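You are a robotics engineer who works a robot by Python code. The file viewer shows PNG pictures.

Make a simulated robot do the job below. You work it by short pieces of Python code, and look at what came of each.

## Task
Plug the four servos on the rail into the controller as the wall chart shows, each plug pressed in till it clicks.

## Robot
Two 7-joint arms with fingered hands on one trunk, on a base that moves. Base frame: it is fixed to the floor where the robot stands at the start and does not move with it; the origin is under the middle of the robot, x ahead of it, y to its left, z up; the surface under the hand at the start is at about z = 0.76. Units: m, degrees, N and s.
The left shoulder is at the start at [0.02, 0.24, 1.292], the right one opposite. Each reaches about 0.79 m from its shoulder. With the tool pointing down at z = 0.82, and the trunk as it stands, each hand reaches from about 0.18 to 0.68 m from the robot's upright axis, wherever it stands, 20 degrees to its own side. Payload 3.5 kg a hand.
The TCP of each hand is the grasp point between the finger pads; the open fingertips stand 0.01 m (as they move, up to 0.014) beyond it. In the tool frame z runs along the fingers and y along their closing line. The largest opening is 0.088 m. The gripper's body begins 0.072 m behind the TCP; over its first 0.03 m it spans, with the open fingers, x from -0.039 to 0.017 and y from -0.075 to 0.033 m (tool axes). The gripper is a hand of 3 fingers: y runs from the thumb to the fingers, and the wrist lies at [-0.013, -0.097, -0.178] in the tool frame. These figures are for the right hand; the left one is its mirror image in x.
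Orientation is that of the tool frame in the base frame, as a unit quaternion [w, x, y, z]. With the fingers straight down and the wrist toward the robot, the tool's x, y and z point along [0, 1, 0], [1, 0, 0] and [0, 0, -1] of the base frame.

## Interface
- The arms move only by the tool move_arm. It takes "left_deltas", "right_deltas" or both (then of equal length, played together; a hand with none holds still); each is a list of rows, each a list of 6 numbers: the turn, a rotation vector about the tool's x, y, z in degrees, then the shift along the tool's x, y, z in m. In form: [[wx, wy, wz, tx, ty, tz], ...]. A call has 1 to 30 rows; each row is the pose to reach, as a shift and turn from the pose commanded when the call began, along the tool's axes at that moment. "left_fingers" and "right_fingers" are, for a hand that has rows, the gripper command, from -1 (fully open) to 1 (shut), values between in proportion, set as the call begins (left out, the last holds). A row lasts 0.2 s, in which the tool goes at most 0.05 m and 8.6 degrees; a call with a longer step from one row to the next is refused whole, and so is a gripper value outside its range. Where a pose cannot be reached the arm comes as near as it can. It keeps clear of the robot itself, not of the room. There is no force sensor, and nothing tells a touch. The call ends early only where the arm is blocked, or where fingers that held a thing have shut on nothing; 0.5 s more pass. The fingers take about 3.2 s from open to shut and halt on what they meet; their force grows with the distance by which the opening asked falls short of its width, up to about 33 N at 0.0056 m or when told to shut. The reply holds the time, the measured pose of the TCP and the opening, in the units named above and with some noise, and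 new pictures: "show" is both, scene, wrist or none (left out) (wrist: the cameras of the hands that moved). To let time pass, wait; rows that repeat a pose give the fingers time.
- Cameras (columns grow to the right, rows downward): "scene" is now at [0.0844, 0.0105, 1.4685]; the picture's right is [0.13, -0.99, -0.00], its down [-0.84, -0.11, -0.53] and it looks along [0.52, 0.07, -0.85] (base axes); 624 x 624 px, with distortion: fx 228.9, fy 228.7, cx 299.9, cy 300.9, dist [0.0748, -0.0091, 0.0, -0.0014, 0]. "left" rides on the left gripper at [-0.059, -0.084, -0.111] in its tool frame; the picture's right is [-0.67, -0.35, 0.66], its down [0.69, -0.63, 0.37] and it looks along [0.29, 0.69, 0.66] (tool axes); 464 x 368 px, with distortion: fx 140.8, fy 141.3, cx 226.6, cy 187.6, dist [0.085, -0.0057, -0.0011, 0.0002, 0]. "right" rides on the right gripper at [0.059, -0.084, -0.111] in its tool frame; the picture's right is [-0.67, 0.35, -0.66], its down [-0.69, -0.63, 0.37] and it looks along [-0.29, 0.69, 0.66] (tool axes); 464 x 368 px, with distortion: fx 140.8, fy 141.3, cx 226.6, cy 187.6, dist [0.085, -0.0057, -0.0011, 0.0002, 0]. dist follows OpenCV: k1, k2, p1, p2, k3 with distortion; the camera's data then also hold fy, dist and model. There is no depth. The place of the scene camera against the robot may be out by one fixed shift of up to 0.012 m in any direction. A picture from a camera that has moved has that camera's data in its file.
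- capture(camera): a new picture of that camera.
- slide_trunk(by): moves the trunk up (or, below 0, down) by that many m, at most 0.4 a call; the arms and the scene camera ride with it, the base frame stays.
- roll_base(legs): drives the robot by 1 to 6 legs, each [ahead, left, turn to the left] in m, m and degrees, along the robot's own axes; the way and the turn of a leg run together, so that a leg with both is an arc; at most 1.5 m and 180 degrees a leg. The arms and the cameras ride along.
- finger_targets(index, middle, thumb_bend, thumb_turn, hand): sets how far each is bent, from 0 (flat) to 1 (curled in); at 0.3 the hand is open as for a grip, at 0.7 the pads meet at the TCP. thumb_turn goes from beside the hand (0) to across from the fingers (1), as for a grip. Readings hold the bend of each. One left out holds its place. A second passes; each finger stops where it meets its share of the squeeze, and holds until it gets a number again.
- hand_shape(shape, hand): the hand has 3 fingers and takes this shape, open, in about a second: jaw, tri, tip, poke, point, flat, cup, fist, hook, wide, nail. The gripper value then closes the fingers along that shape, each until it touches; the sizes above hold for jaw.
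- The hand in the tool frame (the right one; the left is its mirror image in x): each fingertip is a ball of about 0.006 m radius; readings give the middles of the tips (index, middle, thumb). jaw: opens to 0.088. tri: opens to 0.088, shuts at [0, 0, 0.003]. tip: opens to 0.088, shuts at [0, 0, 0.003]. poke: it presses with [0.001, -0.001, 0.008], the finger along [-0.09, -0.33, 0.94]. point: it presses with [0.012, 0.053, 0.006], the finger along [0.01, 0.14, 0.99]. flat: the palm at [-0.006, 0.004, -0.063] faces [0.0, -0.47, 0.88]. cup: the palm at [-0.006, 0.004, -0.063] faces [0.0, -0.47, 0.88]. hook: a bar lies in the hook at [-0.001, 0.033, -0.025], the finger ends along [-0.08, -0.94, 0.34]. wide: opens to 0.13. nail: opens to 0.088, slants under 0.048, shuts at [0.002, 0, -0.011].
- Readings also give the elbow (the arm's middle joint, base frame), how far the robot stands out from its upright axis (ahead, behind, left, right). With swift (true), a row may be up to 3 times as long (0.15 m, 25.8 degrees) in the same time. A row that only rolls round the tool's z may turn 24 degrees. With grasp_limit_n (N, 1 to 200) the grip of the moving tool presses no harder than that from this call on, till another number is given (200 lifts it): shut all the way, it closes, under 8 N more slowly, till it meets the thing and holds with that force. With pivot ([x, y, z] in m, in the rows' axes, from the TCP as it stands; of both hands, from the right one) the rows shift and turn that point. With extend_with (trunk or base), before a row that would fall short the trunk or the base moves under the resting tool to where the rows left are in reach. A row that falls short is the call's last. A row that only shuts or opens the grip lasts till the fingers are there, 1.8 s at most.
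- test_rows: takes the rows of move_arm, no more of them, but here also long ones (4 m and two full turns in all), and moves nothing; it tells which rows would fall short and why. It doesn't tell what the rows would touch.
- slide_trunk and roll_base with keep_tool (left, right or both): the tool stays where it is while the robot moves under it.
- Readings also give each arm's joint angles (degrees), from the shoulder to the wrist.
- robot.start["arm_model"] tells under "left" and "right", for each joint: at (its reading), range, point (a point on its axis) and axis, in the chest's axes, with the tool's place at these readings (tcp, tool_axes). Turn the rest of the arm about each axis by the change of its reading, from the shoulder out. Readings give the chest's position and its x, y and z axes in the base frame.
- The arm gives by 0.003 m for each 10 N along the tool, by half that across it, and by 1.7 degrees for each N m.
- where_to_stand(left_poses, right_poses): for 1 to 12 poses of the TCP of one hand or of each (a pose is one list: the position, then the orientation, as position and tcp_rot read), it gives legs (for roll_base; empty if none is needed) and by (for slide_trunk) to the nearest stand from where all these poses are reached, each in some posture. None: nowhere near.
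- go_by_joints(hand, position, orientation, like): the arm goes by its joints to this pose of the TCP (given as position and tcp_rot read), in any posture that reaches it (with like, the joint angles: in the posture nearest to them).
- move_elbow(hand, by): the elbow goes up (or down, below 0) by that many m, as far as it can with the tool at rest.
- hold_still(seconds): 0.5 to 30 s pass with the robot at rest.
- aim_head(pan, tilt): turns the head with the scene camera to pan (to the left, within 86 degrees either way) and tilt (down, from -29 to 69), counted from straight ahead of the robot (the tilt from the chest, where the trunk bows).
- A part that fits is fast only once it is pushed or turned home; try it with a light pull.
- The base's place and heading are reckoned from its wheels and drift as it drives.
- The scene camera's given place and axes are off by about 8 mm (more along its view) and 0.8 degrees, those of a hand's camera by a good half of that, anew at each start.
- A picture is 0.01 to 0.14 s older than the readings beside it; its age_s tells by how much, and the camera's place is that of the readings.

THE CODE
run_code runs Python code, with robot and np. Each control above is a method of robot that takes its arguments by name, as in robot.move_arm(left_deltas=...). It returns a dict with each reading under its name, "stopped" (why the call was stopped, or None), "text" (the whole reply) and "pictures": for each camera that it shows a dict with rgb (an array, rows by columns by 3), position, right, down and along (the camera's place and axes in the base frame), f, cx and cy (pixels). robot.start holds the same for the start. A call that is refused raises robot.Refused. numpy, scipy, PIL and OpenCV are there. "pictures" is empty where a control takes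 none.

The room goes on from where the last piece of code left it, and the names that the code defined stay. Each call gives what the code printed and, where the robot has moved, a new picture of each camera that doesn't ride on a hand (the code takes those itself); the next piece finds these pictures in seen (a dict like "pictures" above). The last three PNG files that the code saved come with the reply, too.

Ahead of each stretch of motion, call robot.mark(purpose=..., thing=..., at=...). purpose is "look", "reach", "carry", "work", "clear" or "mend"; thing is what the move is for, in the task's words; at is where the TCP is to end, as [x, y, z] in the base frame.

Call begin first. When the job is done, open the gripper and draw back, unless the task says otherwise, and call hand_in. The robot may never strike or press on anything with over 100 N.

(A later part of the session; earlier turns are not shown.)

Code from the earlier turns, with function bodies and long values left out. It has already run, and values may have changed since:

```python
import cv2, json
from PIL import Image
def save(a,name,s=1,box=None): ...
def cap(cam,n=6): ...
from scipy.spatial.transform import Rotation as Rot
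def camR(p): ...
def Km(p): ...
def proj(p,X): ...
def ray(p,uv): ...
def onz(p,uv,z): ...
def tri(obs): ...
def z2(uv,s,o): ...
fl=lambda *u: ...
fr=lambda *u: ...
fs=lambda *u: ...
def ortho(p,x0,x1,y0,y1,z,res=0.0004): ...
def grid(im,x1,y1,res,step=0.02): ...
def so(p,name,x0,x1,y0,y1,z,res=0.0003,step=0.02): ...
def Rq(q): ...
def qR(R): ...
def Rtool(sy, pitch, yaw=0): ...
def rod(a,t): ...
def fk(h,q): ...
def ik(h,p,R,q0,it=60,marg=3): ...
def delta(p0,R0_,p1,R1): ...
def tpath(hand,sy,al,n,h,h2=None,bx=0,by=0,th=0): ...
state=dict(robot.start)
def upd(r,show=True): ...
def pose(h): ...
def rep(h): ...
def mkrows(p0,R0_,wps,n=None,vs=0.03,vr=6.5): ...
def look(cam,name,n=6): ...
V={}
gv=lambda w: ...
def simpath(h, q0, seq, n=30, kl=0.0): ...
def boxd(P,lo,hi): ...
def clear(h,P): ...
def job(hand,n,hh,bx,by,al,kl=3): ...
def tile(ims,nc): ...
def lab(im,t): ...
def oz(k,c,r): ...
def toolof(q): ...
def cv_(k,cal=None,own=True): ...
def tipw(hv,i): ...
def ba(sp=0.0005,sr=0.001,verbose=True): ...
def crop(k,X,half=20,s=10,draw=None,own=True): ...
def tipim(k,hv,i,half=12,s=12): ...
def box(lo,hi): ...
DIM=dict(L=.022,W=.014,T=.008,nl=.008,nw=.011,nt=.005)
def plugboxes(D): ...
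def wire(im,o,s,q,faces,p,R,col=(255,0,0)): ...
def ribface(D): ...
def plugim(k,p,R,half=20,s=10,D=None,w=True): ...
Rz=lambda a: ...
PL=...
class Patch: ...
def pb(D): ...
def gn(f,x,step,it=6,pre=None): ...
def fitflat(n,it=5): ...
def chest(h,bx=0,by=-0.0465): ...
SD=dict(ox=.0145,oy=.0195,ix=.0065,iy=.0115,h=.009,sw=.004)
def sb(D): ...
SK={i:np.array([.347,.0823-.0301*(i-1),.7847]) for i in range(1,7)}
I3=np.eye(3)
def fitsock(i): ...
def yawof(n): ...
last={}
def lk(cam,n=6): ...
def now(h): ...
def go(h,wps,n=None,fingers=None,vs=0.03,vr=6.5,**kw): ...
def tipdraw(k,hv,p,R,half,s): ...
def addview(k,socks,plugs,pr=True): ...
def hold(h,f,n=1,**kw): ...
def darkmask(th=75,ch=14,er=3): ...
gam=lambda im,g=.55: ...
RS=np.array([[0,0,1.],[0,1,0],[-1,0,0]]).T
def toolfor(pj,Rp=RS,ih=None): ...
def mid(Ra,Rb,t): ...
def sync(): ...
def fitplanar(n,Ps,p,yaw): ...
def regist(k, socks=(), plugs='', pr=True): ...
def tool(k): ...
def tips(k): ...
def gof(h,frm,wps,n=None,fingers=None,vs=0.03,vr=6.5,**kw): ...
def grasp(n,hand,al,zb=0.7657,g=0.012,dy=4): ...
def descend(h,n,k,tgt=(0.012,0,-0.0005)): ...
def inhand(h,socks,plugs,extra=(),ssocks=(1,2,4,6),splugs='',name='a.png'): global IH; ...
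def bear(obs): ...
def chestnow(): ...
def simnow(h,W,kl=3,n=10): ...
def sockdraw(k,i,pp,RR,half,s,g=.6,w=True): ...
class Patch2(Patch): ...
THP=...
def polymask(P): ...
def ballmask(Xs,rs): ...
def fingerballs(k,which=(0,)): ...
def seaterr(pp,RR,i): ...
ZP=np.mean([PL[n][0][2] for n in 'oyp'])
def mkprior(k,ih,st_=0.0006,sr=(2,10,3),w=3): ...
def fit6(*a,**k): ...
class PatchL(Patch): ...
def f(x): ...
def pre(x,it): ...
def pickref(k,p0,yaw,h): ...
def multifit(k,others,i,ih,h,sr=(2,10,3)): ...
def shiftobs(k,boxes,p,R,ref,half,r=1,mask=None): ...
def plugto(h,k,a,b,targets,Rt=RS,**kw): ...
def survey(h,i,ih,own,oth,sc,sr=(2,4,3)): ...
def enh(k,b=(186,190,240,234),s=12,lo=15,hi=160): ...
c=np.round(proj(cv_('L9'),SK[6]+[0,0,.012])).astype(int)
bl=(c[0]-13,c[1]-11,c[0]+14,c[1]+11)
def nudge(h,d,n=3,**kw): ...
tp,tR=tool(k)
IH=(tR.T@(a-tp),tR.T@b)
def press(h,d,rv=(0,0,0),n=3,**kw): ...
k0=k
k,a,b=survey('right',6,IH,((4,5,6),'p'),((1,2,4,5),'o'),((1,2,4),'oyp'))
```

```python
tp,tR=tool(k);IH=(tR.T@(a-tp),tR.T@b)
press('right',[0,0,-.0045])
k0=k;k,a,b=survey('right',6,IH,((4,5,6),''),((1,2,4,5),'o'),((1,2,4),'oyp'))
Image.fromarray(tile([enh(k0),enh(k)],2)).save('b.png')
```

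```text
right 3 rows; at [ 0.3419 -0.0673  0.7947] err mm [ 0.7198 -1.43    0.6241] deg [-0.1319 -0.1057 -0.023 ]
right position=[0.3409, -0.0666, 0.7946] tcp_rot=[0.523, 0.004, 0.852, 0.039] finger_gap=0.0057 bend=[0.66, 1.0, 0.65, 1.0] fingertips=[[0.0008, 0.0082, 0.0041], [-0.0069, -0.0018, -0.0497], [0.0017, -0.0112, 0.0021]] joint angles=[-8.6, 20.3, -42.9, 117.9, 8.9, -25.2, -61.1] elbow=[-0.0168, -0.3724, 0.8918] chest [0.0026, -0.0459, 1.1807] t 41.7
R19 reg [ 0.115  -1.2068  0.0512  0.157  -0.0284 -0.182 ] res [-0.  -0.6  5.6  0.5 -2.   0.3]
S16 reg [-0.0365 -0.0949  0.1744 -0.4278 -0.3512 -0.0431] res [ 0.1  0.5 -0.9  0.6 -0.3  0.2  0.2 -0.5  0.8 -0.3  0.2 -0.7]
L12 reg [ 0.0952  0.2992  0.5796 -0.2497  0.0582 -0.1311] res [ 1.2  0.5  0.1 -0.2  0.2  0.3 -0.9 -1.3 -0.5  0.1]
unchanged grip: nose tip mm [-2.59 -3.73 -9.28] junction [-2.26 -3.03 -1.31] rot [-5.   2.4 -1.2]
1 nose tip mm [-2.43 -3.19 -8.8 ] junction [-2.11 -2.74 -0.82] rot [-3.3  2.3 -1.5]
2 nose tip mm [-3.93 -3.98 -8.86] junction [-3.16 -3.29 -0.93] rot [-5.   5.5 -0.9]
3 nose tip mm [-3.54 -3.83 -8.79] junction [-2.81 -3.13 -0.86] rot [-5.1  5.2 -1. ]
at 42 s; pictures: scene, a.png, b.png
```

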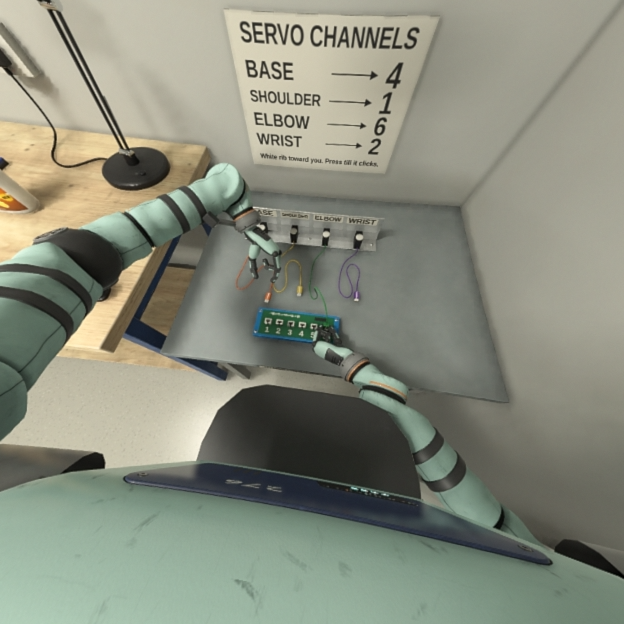

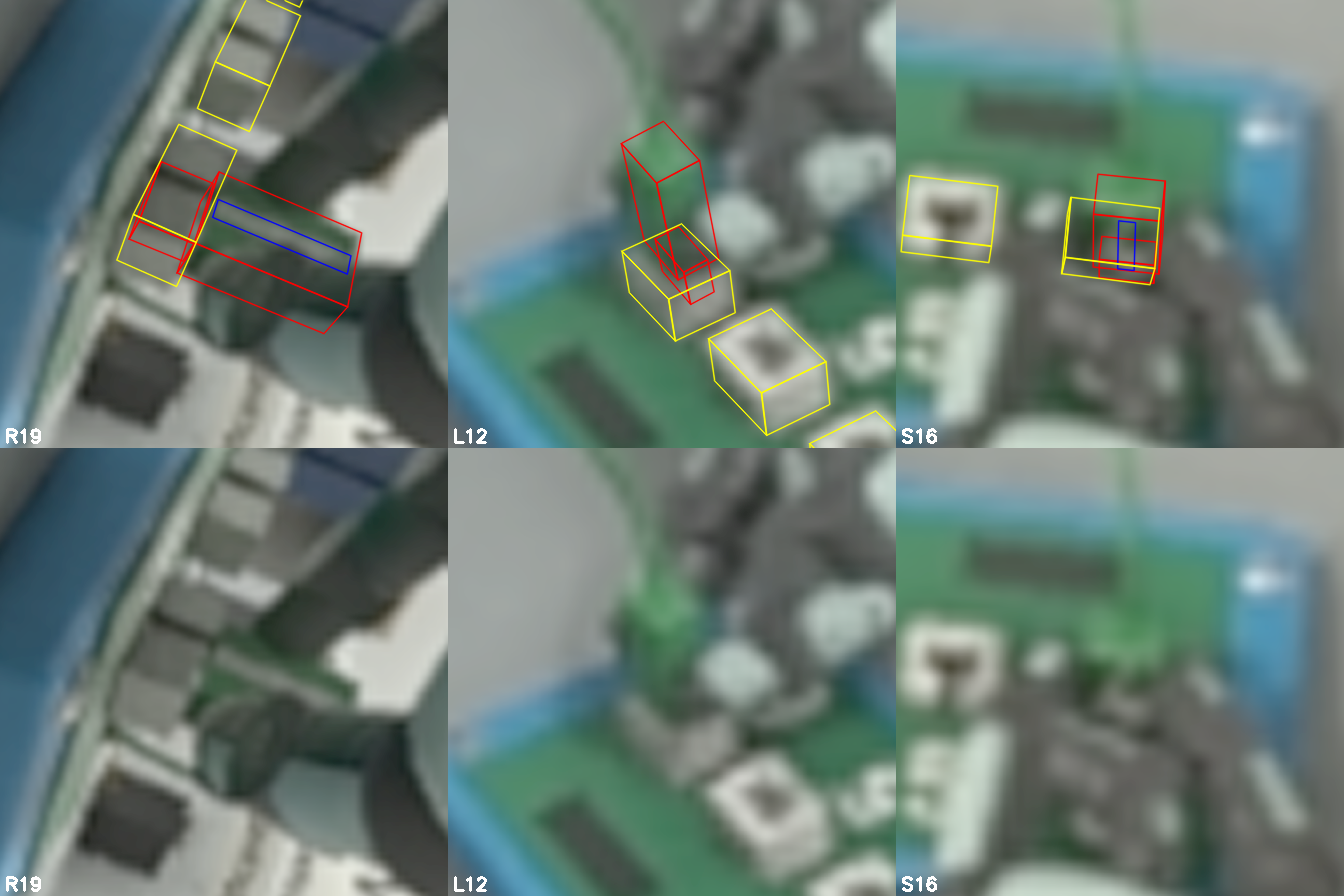

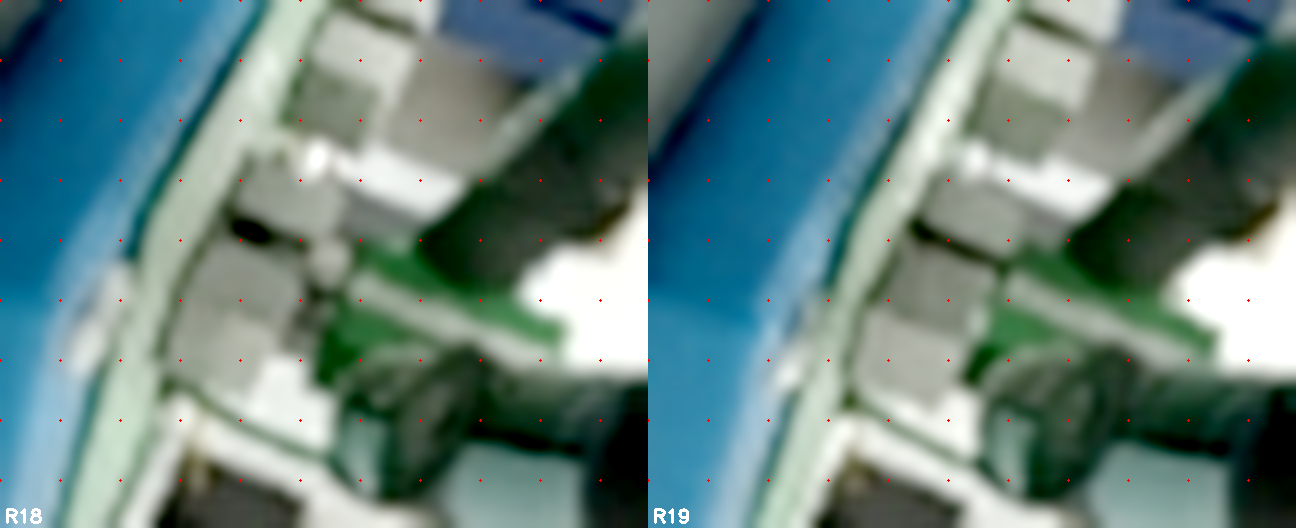

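```python
press('right',[0.0003,0.0005,-.0025],n=2)
k0=k;k=lk('right',12);e=lk('left',12)
Image.fromarray(tile([enh(k0),enh(k),enh('L12',bl,24,30,200),enh(e,bl,24,30,200)],2)).save('b.png')
```

```text
right 2 rows; at [ 0.3426 -0.0671  0.7935] err mm [ 0.4262 -0.2721  1.3643] deg [ 0.2512  0.0097 -0.0161]
right position=[0.3407, -0.0655, 0.7944] tcp_rot=[0.524, 0.005, 0.851, 0.039] finger_gap=0.006 bend=[0.66, 1.0, 0.65, 1.0] fingertips=[[0.0011, 0.009, 0.0036], [-0.0069, -0.0018, -0.0497], [0.0, -0.0106, 0.0024]] joint angles=[-8.6, 20.4, -42.9, 117.7, 8.8, -24.8, -61.1] elbow=[-0.0162, -0.3726, 0.8943] chest [0.0022, -0.0463, 1.1795] t 42.2
at 42 s; pictures: scene, b.png
```

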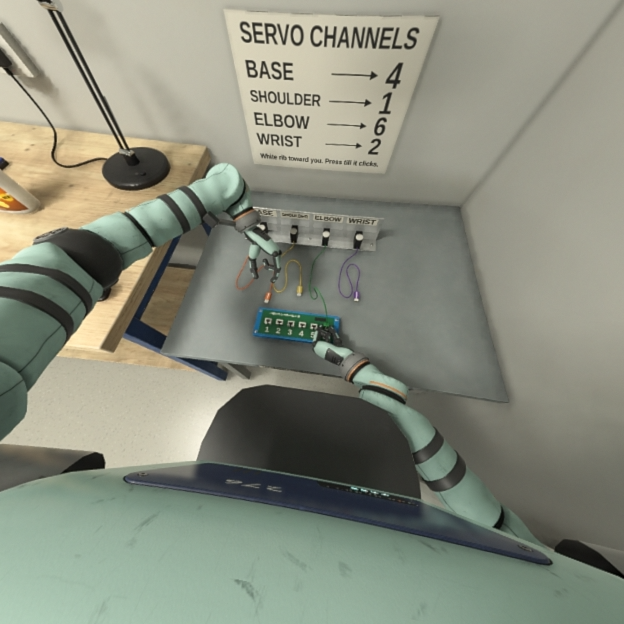

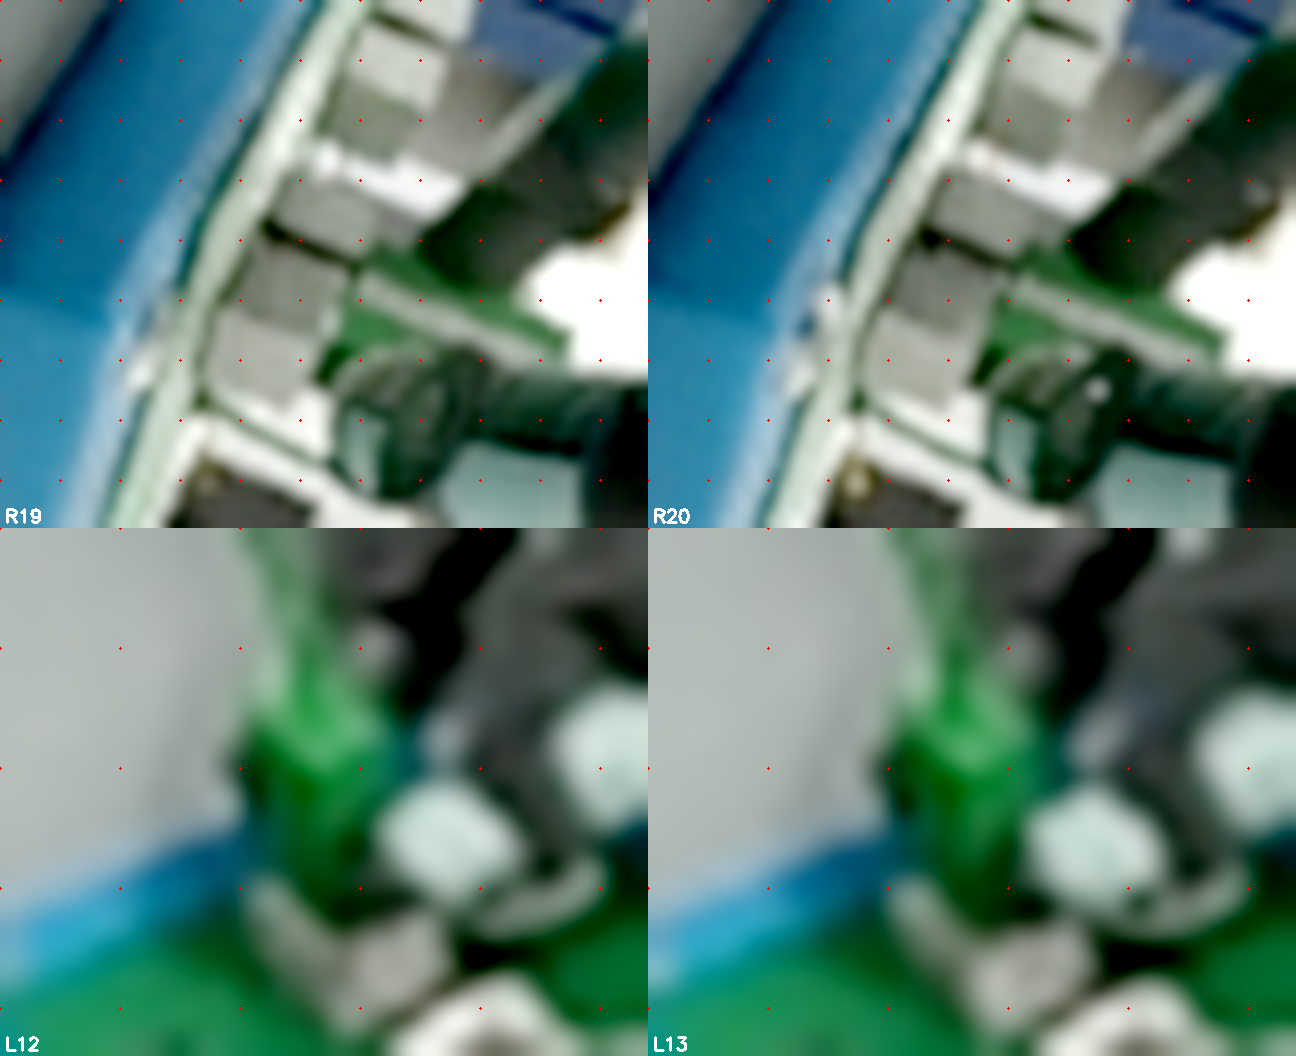

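```python
press('right',[0,0.0005,.0105],n=3)
k0=k;k=lk('right',12);e=lk('left',12)
Image.fromarray(tile([enh(k0),enh(k),enh('L13',bl,24,30,200),enh(e,bl,24,30,200)],2)).save('b.png')
```

```text
right 3 rows; at [ 0.3435 -0.0681  0.8004] err mm [ 0.9017 -1.4885 -3.6317] deg [-0.3913  0.2948  0.0262]
right position=[0.3426, -0.0666, 0.7994] tcp_rot=[0.521, 0.003, 0.853, 0.037] finger_gap=0.0048 bend=[0.67, 1.0, 0.65, 0.99] fingertips=[[0.0002, 0.0067, 0.0046], [-0.0069, -0.0018, -0.0497], [0.0035, -0.0121, 0.0028]] joint angles=[-8.5, 20.3, -42.9, 119.1, 9.3, -27.0, -60.5] elbow=[-0.0162, -0.3726, 0.8943] chest [0.0038, -0.0464, 1.1802] t 43.2
at 43 s; pictures: scene, b.png
```

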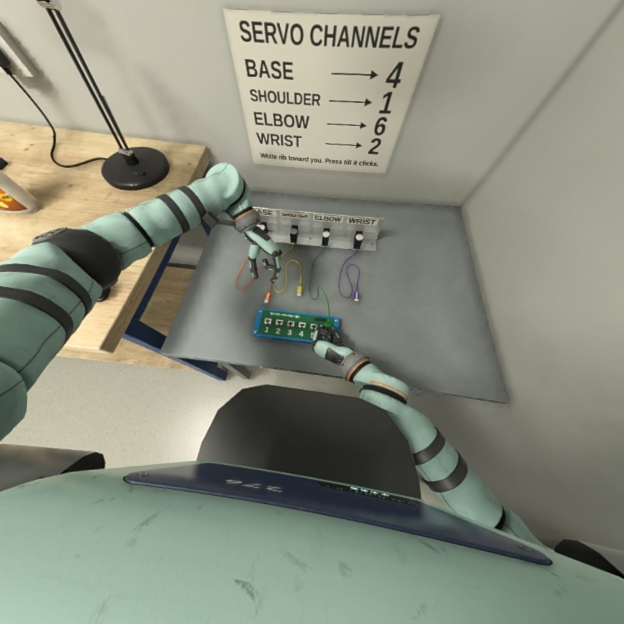

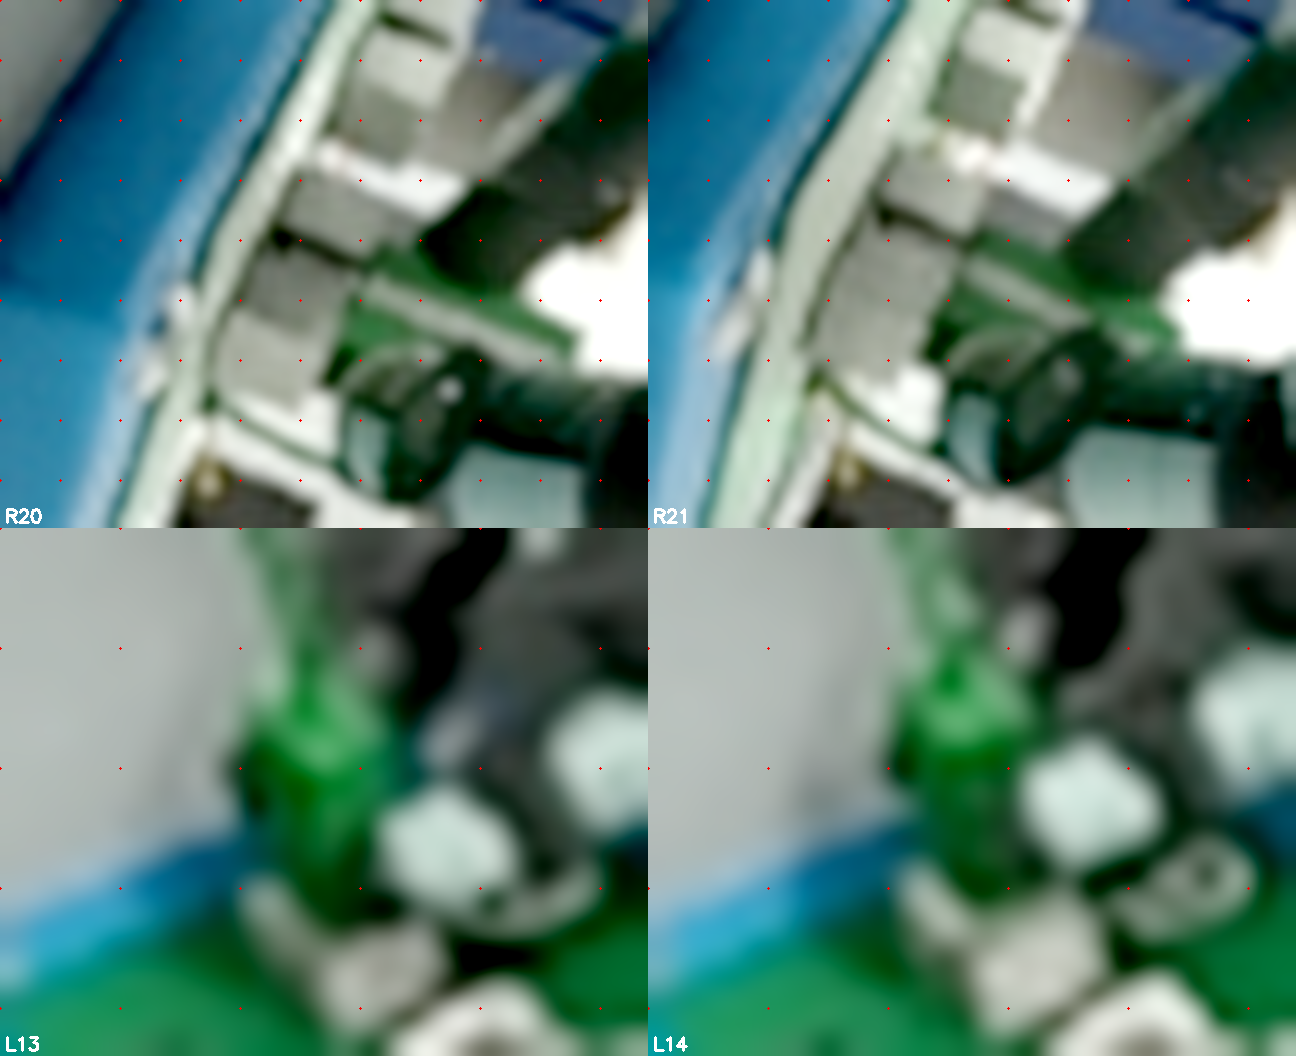

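```python
p,R=now('right');ppu,Rpu=grasp('p','right',31,dy=0)
W=[(p-R[:,2]*.03,R),(np.array([.33,-.125,.86]),mid(R,Rpu,.15)),(np.array([.455,-.148,.85]),Rpu)]
print(robot.test_rows(right_deltas=[delta(p,R,*w) for w in W])['text'])
for kl in(1,3,8):
    o=simnow('right',W,kl);ey=min(x[2][3][1] for x in o);print([x[2][3].round(3).tolist() for x in o[9::10]],ey,o[-1][0].round())
robot.mark(purpose='clear',thing='plug of the elbow servo',at=[float(v) for v in W[0][0]])
upd(robot.move_arm(right_deltas=[delta(p,R,p-[0,0,.002],R)]*3,right_fingers=gv(.024)));rep('right')
if state['right_finger_gap']>.016:
    go('right',W[:1],n=3)
k=lk('right');e=lk('left');s_=lk('scene')
save(gam(V[k]['rgb'],.7),'r.png',7,(150,150,290,270));so(cv_(s_),'a.png',.28,.66,-.22,.24,.763,.0004)
```

```text
every row is in reach
right fingertips at the last pose, as now bent (base frame): [[0.451, -0.139, 0.847], [0.486, -0.148, 0.889], [0.449, -0.158, 0.849]]
[[-0.039, -0.377, 0.9], [0.013, -0.434, 0.915], [0.3, -0.372, 1.025]] -0.4425586951593235 [  55.   29.  -42.   62.  135. -110.  -13.]
[[-0.037, -0.379, 0.9], [0.018, -0.439, 0.917], [0.302, -0.374, 1.028]] -0.44771780121914084 [  56.   30.  -44.   62.  136. -109.  -14.]
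[[-0.034, -0.382, 0.9], [0.027, -0.448, 0.922], [0.305, -0.378, 1.034]] -0.4575726849929072 [  57.   31.  -47.   62.  138. -106.  -15.]
right position=[0.342, -0.0667, 0.7985] tcp_rot=[0.522, 0.003, 0.852, 0.038] finger_gap=0.0213 bend=[0.59, 0.97, 0.58, 1.0] fingertips=[[0.0008, 0.0182, 0.0048], [-0.0066, -0.0026, -0.0449], [0.002, -0.0194, 0.0029]] joint angles=[-8.6, 20.3, -42.9, 118.7, 9.2, -26.4, -60.6] elbow=[-0.0162, -0.3726, 0.8943] chest [0.0035, -0.0462, 1.1803] t 44.3
right 3 rows; at [ 0.3167 -0.0709  0.8144] err mm [-0.0668 -1.0664  0.4037] deg [0.1579 0.0666 0.0385]
right position=[0.3144, -0.0701, 0.8139] tcp_rot=[0.521, 0.002, 0.853, 0.037] finger_gap=0.0232 bend=[0.58, 0.93, 0.58, 1.0] fingertips=[[0.0008, 0.0182, 0.0048], [-0.0067, -0.003, -0.0404], [0.0, -0.0186, 0.0021]] joint angles=[-13.3, 21.4, -43.8, 124.5, 7.5, -28.5, -60.7] elbow=[-0.0437, -0.3777, 0.8982] chest [0.0035, -0.0477, 1.1802] t 45.3
at 45 s; pictures: scene, r.png, a.png
```

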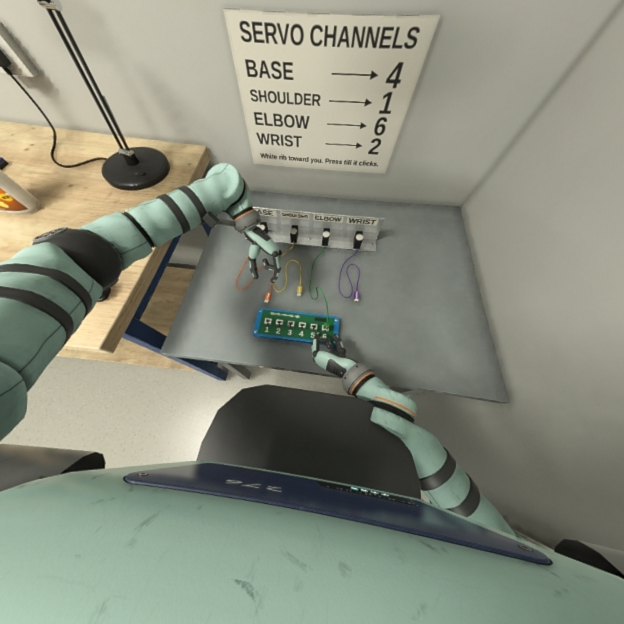

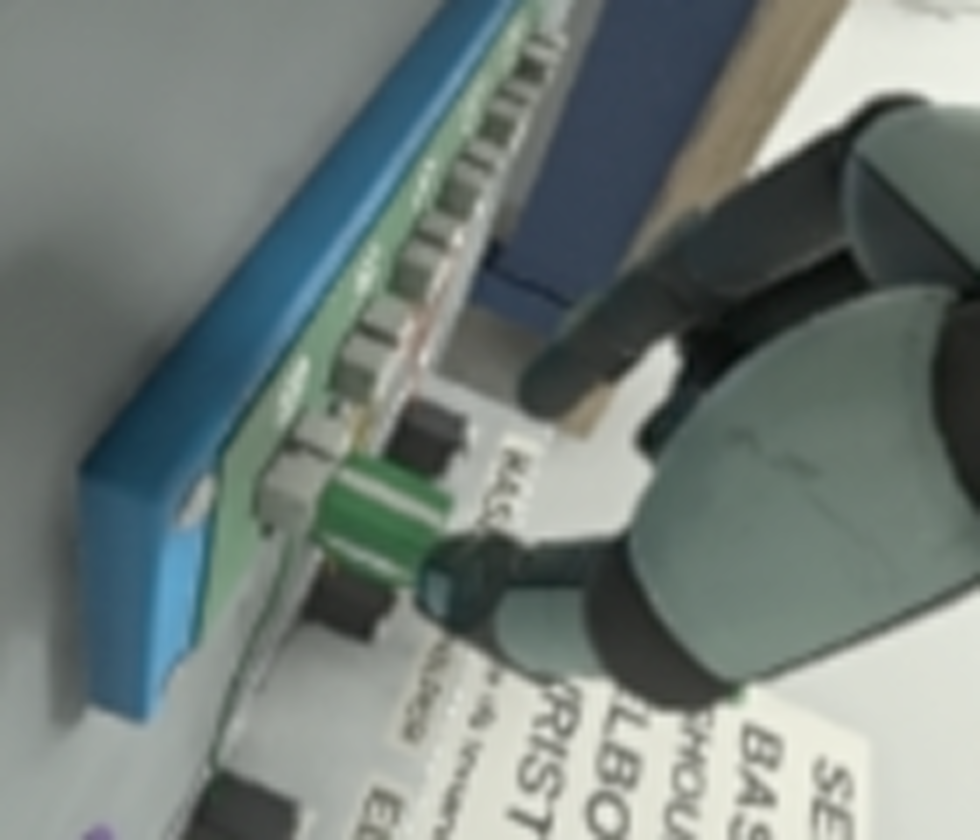

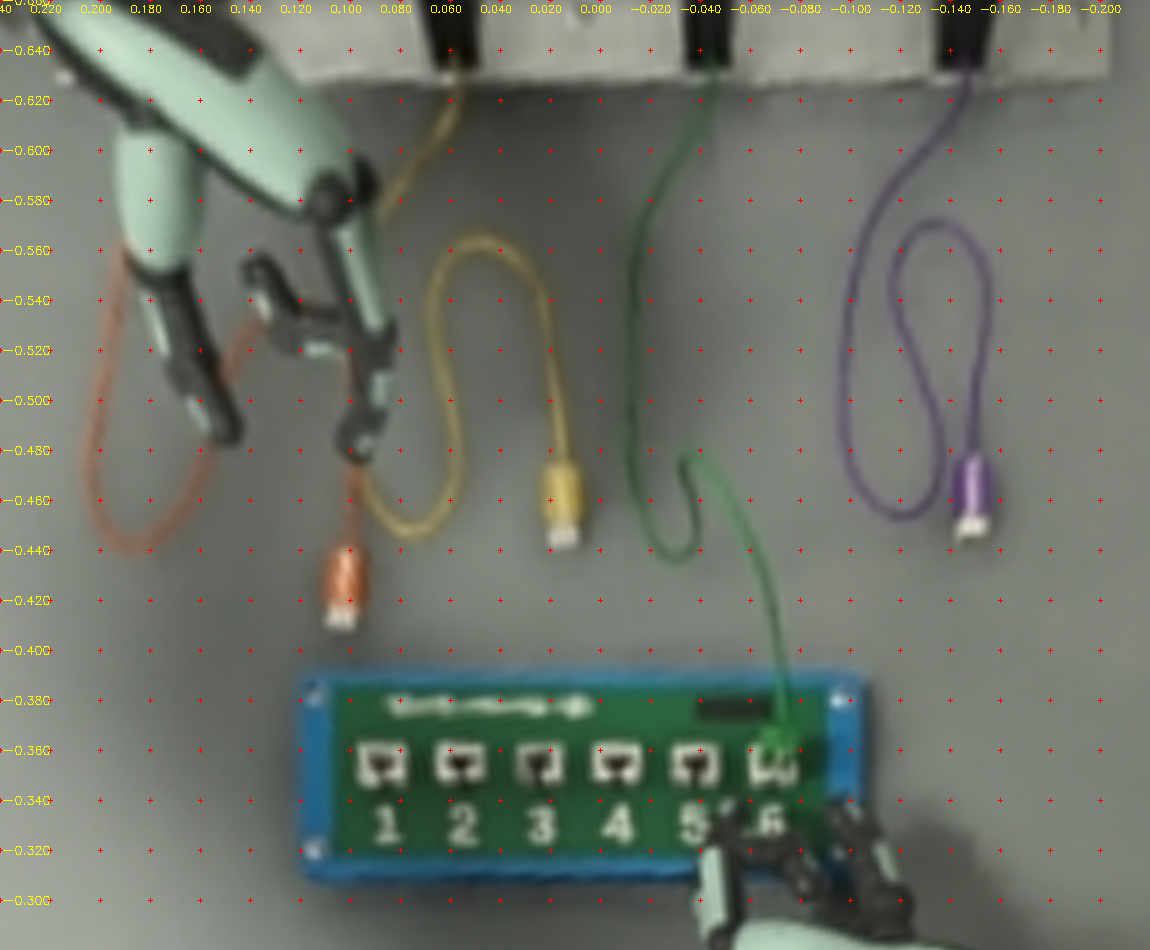

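```python
def sideview(q,y,x0=.30,x1=.55,z0=.75,z1=.92,res=.0004):
    xs=np.arange(x0,x1,res);zs=np.arange(z1,z0,-res);Gd=np.stack(np.broadcast_arrays(xs[None,:],y,zs[:,None]),-1);uv=proj(q,Gd).astype(np.float32)
    im=cv2.remap(q['rgb'],uv[...,0],uv[...,1],cv2.INTER_CUBIC)
    for z in np.arange(.76,z1,.02): r=int((z1-z)/res);cv2.putText(im,'%.2f -'%z,(0,r+4),0,.4,(255,255,0));[cv2.circle(im,(int((x-x0)/res),r),1,(255,0,0),-1) for x in np.arange(x0,x1,.02)]
    return im
Image.fromarray(tile([sideview(cv_(e),-.062),sideview(cv_(k),-.062)],2)).save('a.png')
regist(k,(4,5),'p');regist(e,(1,2,4,5),'o')
c=SK[6]+[0,0,.01];a,b=fit6([PatchL(k,c,22,mask=polymask(THP['right']+[0,5])),PatchL(e,c,16,sp=3)],SK[6],RS,12);print(*seaterr(a,b,6))
p,R=now('right');C0=chestnow();C1=chest(.077);up=np.array([0,0,.03])
for W in ([(np.array([.33,-.07,.88]),mid(R,Rpu,.3)),(np.array([.40,-.10,.89]),mid(R,Rpu,.85)),(np.array([.455,-.148,.86]),Rpu)],
          [(np.array([.32,-.07,.86]),mid(R,Rpu,.5)),(np.array([.34,-.09,.87]),mid(R,Rpu,.95)),(np.array([.455,-.148,.86]),Rpu)]):
  for kl in(0,1,3):
    o=simpath('right',state['right_joint angles'],[(p,R,*C0),(p+up,R,*C1)]+[(*w,*C1) for w in W],n=10,kl=kl);ey=min(x[2][3][1] for x in o);print([x[2][3].round(3).tolist() for x in o[9::10]],ey,o[-1][0].round())
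```

```text
R22 reg [ 0.1003  0.1674 -0.368   0.3205  0.9006  0.0576] res [-0.6  0.2  1.8  0.2 -0.6 -0.4]
L15 reg [ 0.3443 -0.1557  0.4898 -0.5165 -0.1403  0.2238] res [ 1.1  0.3 -0.1 -0.3  0.2  0.6 -1.2 -1.  -0.5 -0.1]
nose tip mm [ 0.7   0.24 -7.12] junction [ 0.53 -0.2   0.87] rot [ 3.2 -1.2 -2.5]
[[-0.039, -0.378, 0.931], [0.049, -0.359, 0.917], [0.235, -0.361, 0.988], [0.285, -0.336, 1.032]] -0.37885535032869083 [  50.   20.  -26.   54.  124. -122.  -12.]
[[-0.038, -0.379, 0.931], [0.052, -0.363, 0.918], [0.238, -0.367, 0.993], [0.287, -0.34, 1.036]] -0.3799667882763933 [  51.   21.  -30.   54.  126. -120.  -13.]
[[-0.036, -0.381, 0.932], [0.058, -0.37, 0.92], [0.243, -0.376, 1.001], [0.29, -0.347, 1.042]] -0.3824739619113558 [  52.   23.  -34.   54.  129. -116.  -15.]
[[-0.039, -0.378, 0.931], [0.09, -0.356, 0.921], [0.21, -0.367, 0.972], [0.285, -0.336, 1.032]] -0.3790951218897045 [  50.   20.  -27.   54.  125. -122.  -12.]
[[-0.038, -0.379, 0.931], [0.094, -0.361, 0.922], [0.214, -0.373, 0.977], [0.288, -0.341, 1.036]] -0.3802317669440795 [  51.   21.  -30.   54.  126. -119.  -13.]
[[-0.036, -0.381, 0.932], [0.1, -0.369, 0.926], [0.221, -0.382, 0.985], [0.291, -0.348, 1.043]] -0.3834369736609593 [  52.   23.  -35.   54.  129. -115.  -15.]
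at 45 s; pictures: a.png
```

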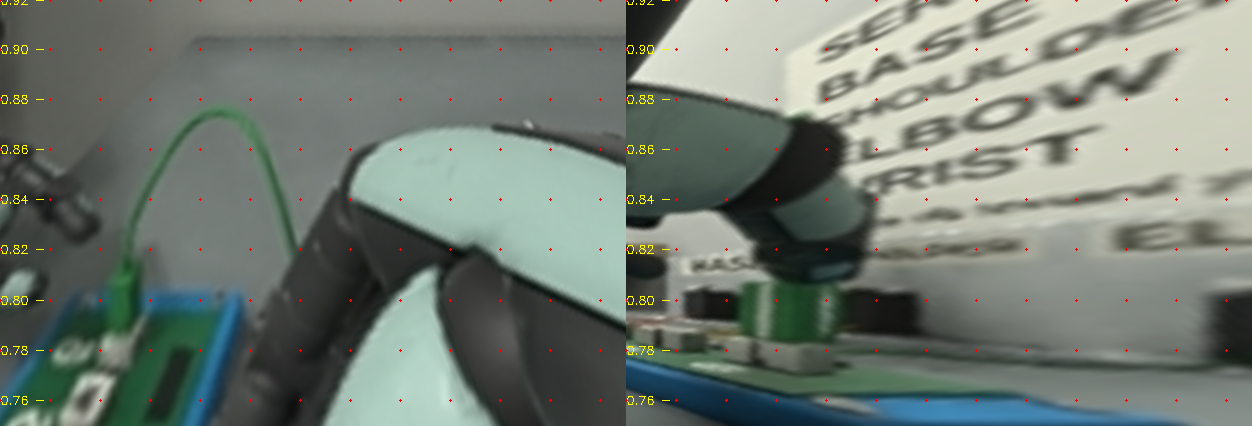

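```python
V['R22']['rgb']=cap('right',20)['rgb']
def seated(gap,dx=0,dy=0):
    out=[]
    for i,lo,hi in pb(DIM):
        A=RS@np.array(lo)+[dx,dy,gap];B=RS@np.array(hi)+[dx,dy,gap];out.append((i+2,np.minimum(A,B),np.maximum(A,B)))
    S_=sb(SD);return S_[:5]+[(1,S_[5][1],[S_[5][2][0],S_[5][2][1],gap-DIM['nl']])]+out
def gapfit(k,i,mask=None,half=22,g0=(0,.0015)):
    P=PatchL(k,SK[i]+[0,0,.006],half,mask=mask);d=SK[i]-P.c;d/=np.linalg.norm(d);a=np.cross(d,[0,0,1]);a/=np.linalg.norm(a);B=np.array([a,np.cross(d,a)]).T
    for g in g0:
        x,sd,e=gn(lambda x:P.res(seated(x[2],*(a[:2]*x[3])),SK[i]+B@x[:2],I3),[0,0,g,0],[.0003]*4,14,lambda x,j:P.near(seated(x[2],*(a[:2]*x[3])),SK[i]+B@x[:2],I3,2))
        print(k,'shift,gap,side mm',(x*1000).round(2),'sd',(sd*1000).round(2),round(e,2))
    return P
Ps=[gapfit(k_,6,polymask(THP['right']+o_),g0=g0) for k_,o_,g0 in(('R18',[1,0],(.002,.004)),('R19',[1,0],(0,.0015)),('R20',[1,0],(0,.0015)),('R21',[-1,-1],(0,.0015)),('R22',[-2,6],(0,.0015)))]
Ps.append(gapfit('L15',6,None,16))
Image.fromarray(gam(tile([P.show() for P in Ps],2),.6)).save('a.png')
Image.fromarray(tile([enh('R20',(198,200,226,226),22,20,140),enh('R22',(182,204,210,230),22,25,160)],2)).save('b.png')
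```

```text
R18 shift,gap,side mm [-0.21  0.28  3.35  0.41] sd [0.11 0.13 0.19 0.13] 0.98
R18 shift,gap,side mm [-0.21  0.23  3.34  0.4 ] sd [0.11 0.13 0.18 0.13] 0.98
R19 shift,gap,side mm [-0.07  0.31 -0.32  0.71] sd [0.1  0.16 0.23 0.13] 0.98
R19 shift,gap,side mm [-0.07  0.28 -0.34  0.7 ] sd [0.1  0.16 0.23 0.13] 0.99
R20 shift,gap,side mm [-1.01  0.8  -0.39  0.54] sd [0.09 0.15 0.23 0.12] 1.0
R20 shift,gap,side mm [-1.01  0.8  -0.39  0.54] sd [0.1  0.15 0.23 0.12] 1.01
R21 shift,gap,side mm [0.31 0.5  0.77 1.43] sd [0.11 0.11 0.15 0.14] 0.86
R21 shift,gap,side mm [0.33 0.51 0.77 1.34] sd [0.11 0.11 0.15 0.14] 0.86
R22 shift,gap,side mm [ 0.01 -0.43  0.65  0.85] sd [0.1  0.1  0.14 0.12] 0.93
R22 shift,gap,side mm [ 0.02 -0.82  0.23  0.83] sd [0.11 0.12 0.17 0.12] 0.89
L15 shift,gap,side mm [ 0.75 -0.05  0.66 -1.4 ] sd [0.24 0.2  0.41 0.25] 1.23
L15 shift,gap,side mm [ 1.59  1.04  4.08 -2.13] sd [0.23 0.22 0.44 0.28] 1.19
at 45 s; pictures: a.png, b.png
```

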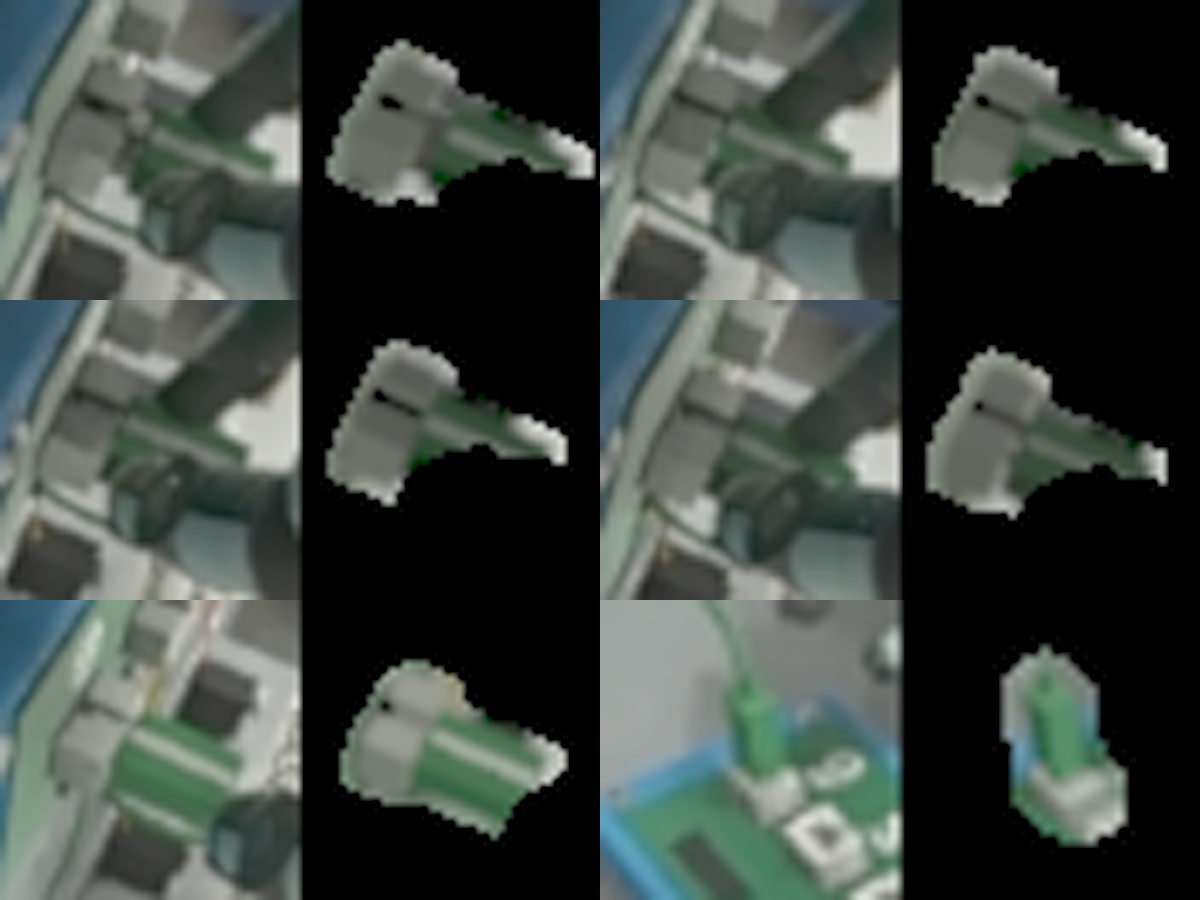

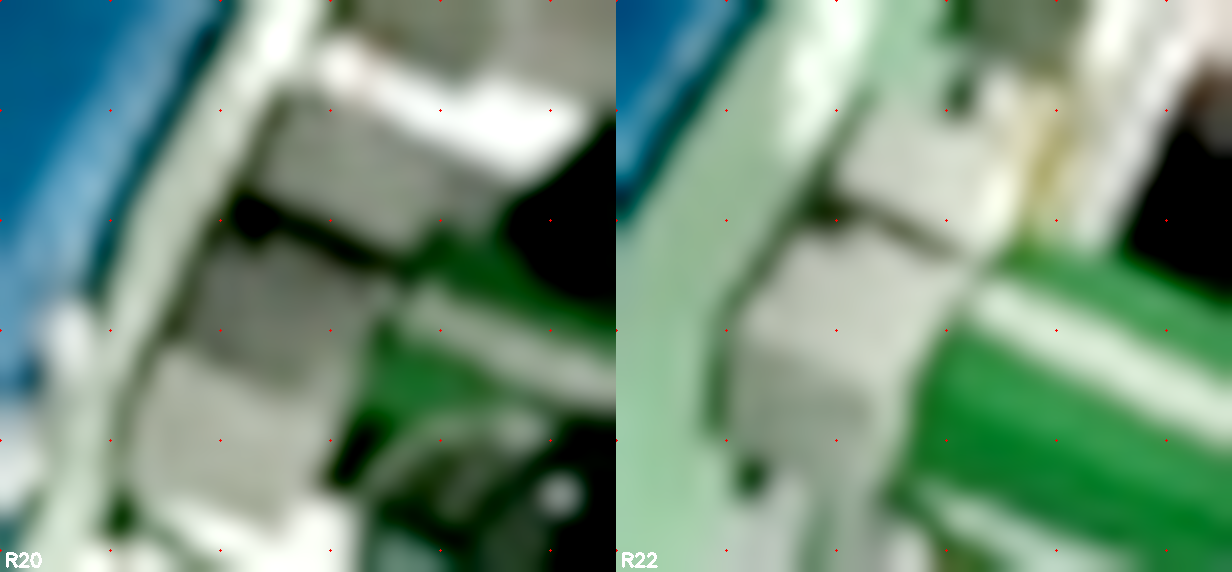

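```python
def grasp(n,hand,al,zb=None,g=0.0115,dy=0):
    sy=1 if hand=='right' else -1
    R=Rtool(sy,-al,yawof(n)-sy*dy);c=PL[n][0]+PL[n][1]@[g,0,0];c[2]=ZP
    return c-R@[0,0,.003],R
po,Ro=grasp('o','left',32)
robot.mark(purpose='reach',thing='plug of the base servo (orange)',at=[float(v) for v in po])
upd(robot.slide_trunk(by=0.03,keep_tool='left'));rep('left');rep('right');print(state['stands out'])
p,R=now('right');Wr=[(np.array([.325,-.075,.895]),mid(R,Rpu,.3)),(np.array([.385,-.11,.905]),mid(R,Rpu,.85)),(np.array([.452,-.148,.865]),Rpu)]
Wl=[(po+[0,0,.014],Ro)]
rr=mkrows(p,R,Wr,vs=.025,vr=7);ll=mkrows(*now('left'),Wl,n=len(rr))
t=robot.test_rows(left_deltas=ll,right_deltas=rr)['text'];print(len(rr),t)
ey=min(x[2][3][1] for x in simnow('right',Wr,3));cl=min(clear('left',x[2])[0] for x in simnow('left',Wl,1));print(ey,cl)
if t.startswith('every') and ey>-.4 and cl>.1:
    upd(robot.move_arm(left_deltas=ll,right_deltas=rr,left_fingers=gv(.021),right_fingers=gv(.021)));rep('left');rep('right')
    k=lk('left');kr=lk('right');s_=lk('scene')
    regist(k,(1,2,4),'');regist(kr,(1,2,4),'p');regist(s_,(1,2,4),'yp')
    Image.fromarray(tile([tipdraw(k,k,*PL['o'],30,8),tipdraw(kr,k,*PL['o'],15,16),tipdraw(s_,k,*PL['o'],20,12)],3)).save('a.png');save(V[k]['rgb'],'l.png',2);save(V[kr]['rgb'],'r.png',2)
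    print('tips in plug frame',[PL['o'][1].T@(t-PL['o'][0]) for t in tips(k)])
```

```text
left position=[0.427, 0.0989, 0.8625] tcp_rot=[-0.021, 0.951, -0.06, -0.303] finger_gap=0.0292 bend=[0.56, 0.93, 0.57, 1.0] fingertips=[[-0.0001, 0.0217, 0.0033], [0.008, -0.0026, -0.0397], [0.0, -0.0223, 0.0033]] joint angles=[56.2, 33.5, -53.9, 57.5, 147.4, -114.6, -20.7] elbow=[0.2914, 0.2943, 1.0733] chest [-0.0042, -0.0466, 1.2115] t 46.5
right position=[0.316, -0.0693, 0.8434] tcp_rot=[0.521, 0.004, 0.853, 0.038] finger_gap=0.0232 bend=[0.58, 0.93, 0.58, 1.0] fingertips=[[0.0008, 0.0182, 0.0048], [-0.0067, -0.003, -0.0404], [0.0, -0.0186, 0.0021]] joint angles=[-7.7, 26.5, -49.1, 123.3, -4.8, -29.5, -41.1] elbow=[-0.0165, -0.4003, 0.9335] chest [-0.0042, -0.0466, 1.2115] t 46.5
[0.611, 0.23, 0.415, 0.427]
16 every row is in reach
left fingertips at the last pose, as now bent (base frame): [[0.426, 0.081, 0.78], [0.457, 0.101, 0.813], [0.43, 0.123, 0.78]]
right fingertips at the last pose, as now bent (base frame): [[0.449, -0.13, 0.863], [0.478, -0.151, 0.897], [0.45, -0.167, 0.865]]
-0.4198028795208998 0.15971359977279398
at 46 s; pictures: scene
```

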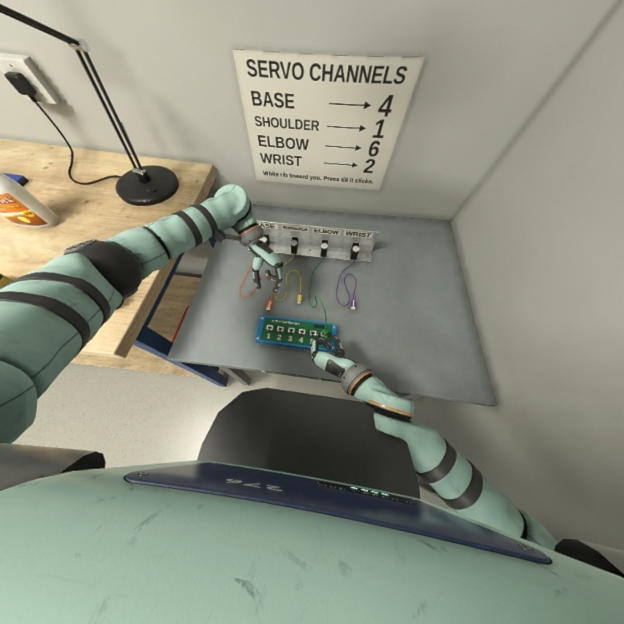

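```python
upd(robot.move_elbow(hand='right',by=-0.017));rep('right');print(state['stands out'])
p,R=now('right')
rr=mkrows(p,R,Wr,vs=.025,vr=7);ll=mkrows(*now('left'),Wl,n=len(rr))
t=robot.test_rows(left_deltas=ll,right_deltas=rr)['text'];print(len(rr),t)
ey=min(x[2][3][1] for x in simnow('right',Wr,2));print(ey)
if t.startswith('every') and ey>-.4:
    upd(robot.move_arm(left_deltas=ll,right_deltas=rr,left_fingers=gv(.021),right_fingers=gv(.019)));rep('left');rep('right')
    k=lk('left');kr=lk('right');s_=lk('scene')
    regist(k,(1,2,4),'');regist(kr,(1,2,4),'p');regist(s_,(1,2,4),'yp')
    Image.fromarray(tile([tipdraw(k,k,*PL['o'],30,8),tipdraw(kr,k,*PL['o'],15,16),tipdraw(s_,k,*PL['o'],20,12)],3)).save('a.png');save(V[k]['rgb'],'l.png',2);save(V[kr]['rgb'],'r.png',2)
    print('tips in plug frame',[PL['o'][1].T@(t-PL['o'][0]) for t in tips(k)])
```

```text
right position=[0.3155, -0.0691, 0.8439] tcp_rot=[0.522, 0.002, 0.852, 0.037] finger_gap=0.0232 bend=[0.58, 0.93, 0.58, 1.0] fingertips=[[0.0008, 0.0182, 0.0048], [-0.0067, -0.003, -0.0404], [0.0, -0.0186, 0.0021]] joint angles=[-10.4, 23.9, -46.4, 123.2, 1.9, -28.8, -51.0] elbow=[-0.0254, -0.3921, 0.9303] chest [-0.0053, -0.0451, 1.2118] t 47.2
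[0.61, 0.23, 0.416, 0.414]
16 every row is in reach
left fingertips at the last pose, as now bent (base frame): [[0.425, 0.079, 0.78], [0.457, 0.1, 0.812], [0.429, 0.122, 0.78]]
right fingertips at the last pose, as now bent (base frame): [[0.45, -0.13, 0.862], [0.478, -0.151, 0.897], [0.451, -0.167, 0.864]]
-0.4014921870027617
at 47 s; pictures: scene
```

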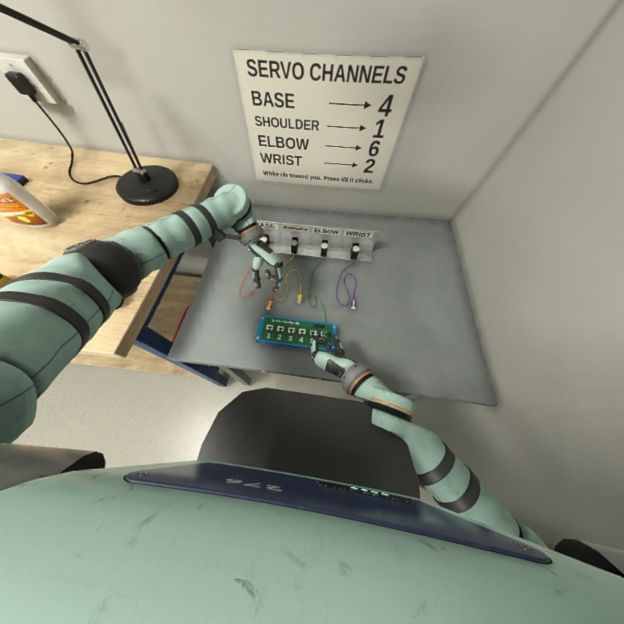

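```python
Wr=[(np.array([.33,-.06,.895]),mid(R,Rpu,.3)),(np.array([.40,-.085,.91]),mid(R,Rpu,.85)),(np.array([.435,-.125,.895]),mid(R,Rpu,.97)),(np.array([.452,-.148,.865]),Rpu)]
rr=mkrows(p,R,Wr,vs=.025,vr=7);ll=mkrows(*now('left'),Wl,n=len(rr))
t=robot.test_rows(left_deltas=ll,right_deltas=rr)['text'];print(len(rr),t)
ey=min(x[2][3][1] for x in simnow('right',Wr,2));print(ey)
if t.startswith('every') and ey>-.4:
    upd(robot.move_arm(left_deltas=ll,right_deltas=rr,left_fingers=gv(.021),right_fingers=gv(.019)));rep('left');rep('right')
    k=lk('left');kr=lk('right');s_=lk('scene')
    regist(k,(1,2,4),'');regist(kr,(1,2,4),'p');regist(s_,(1,2,4),'yp')
    Image.fromarray(tile([tipdraw(k,k,*PL['o'],30,8),tipdraw(kr,k,*PL['o'],15,16),tipdraw(s_,k,*PL['o'],20,12)],3)).save('a.png');save(V[k]['rgb'],'l.png',2);save(V[kr]['rgb'],'r.png',2)
    print('tips in plug frame',[PL['o'][1].T@(t-PL['o'][0]) for t in tips(k)])
```

```text
17 every row is in reach
left fingertips at the last pose, as now bent (base frame): [[0.425, 0.079, 0.78], [0.457, 0.1, 0.812], [0.429, 0.122, 0.78]]
right fingertips at the last pose, as now bent (base frame): [[0.45, -0.13, 0.862], [0.478, -0.151, 0.897], [0.451, -0.167, 0.864]]
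-0.39028271307574536
left position=[0.4285, 0.0995, 0.7809] tcp_rot=[-0.013, 0.96, -0.05, -0.276] finger_gap=0.0192 bend=[0.6, 0.93, 0.61, 1.0] fingertips=[[-0.0003, 0.0157, 0.0037], [0.008, -0.0026, -0.0397], [0.0004, -0.0178, 0.0028]] joint angles=[52.8, 25.2, -52.0, 41.4, 137.2, -108.9, -37.0] elbow=[0.2867, 0.2563, 1.0377] chest [-0.0035, -0.0463, 1.2116] t 51.5
right position=[0.4525, -0.1486, 0.8652] tcp_rot=[-0.265, 0.004, 0.964, 0.003] finger_gap=0.0173 bend=[0.61, 0.93, 0.62, 1.0] fingertips=[[0.0, 0.0144, 0.0036], [-0.0068, -0.0023, -0.0387], [0.0, -0.0157, 0.0028]] joint angles=[49.8, 21.7, -28.6, 57.8, 126.8, -120.8, -10.1] elbow=[0.2801, -0.3455, 1.0307] chest [-0.0035, -0.0463, 1.2116] t 51.5
L16 reg [ 0.5466 -0.4071 -0.0485 -0.052  -0.2226  0.4497] res [-0.  -0.2 -0.2  0.  -0.1  0.2]
R23 reg [-0.1703  0.2089  0.3797  0.5646  0.2902 -0.0029] res [ 0.3 -0.1 -0.1  0.  -0.1 -0.2 -0.  -0. ]
S18 reg [ 0.0349 -0.1182  0.1539 -0.2297 -0.1521 -0.5215] res [-0.7  0.5 -0.6 -0.5  0.6 -0.6  0.4 -0.   0.4  0.6]
tips in plug frame [array([ 0.0117, -0.0164,  0.0139]), array([0.0128, 0.0171, 0.0142])]
at 52 s; pictures: scene, a.png, l.png, r.png
```

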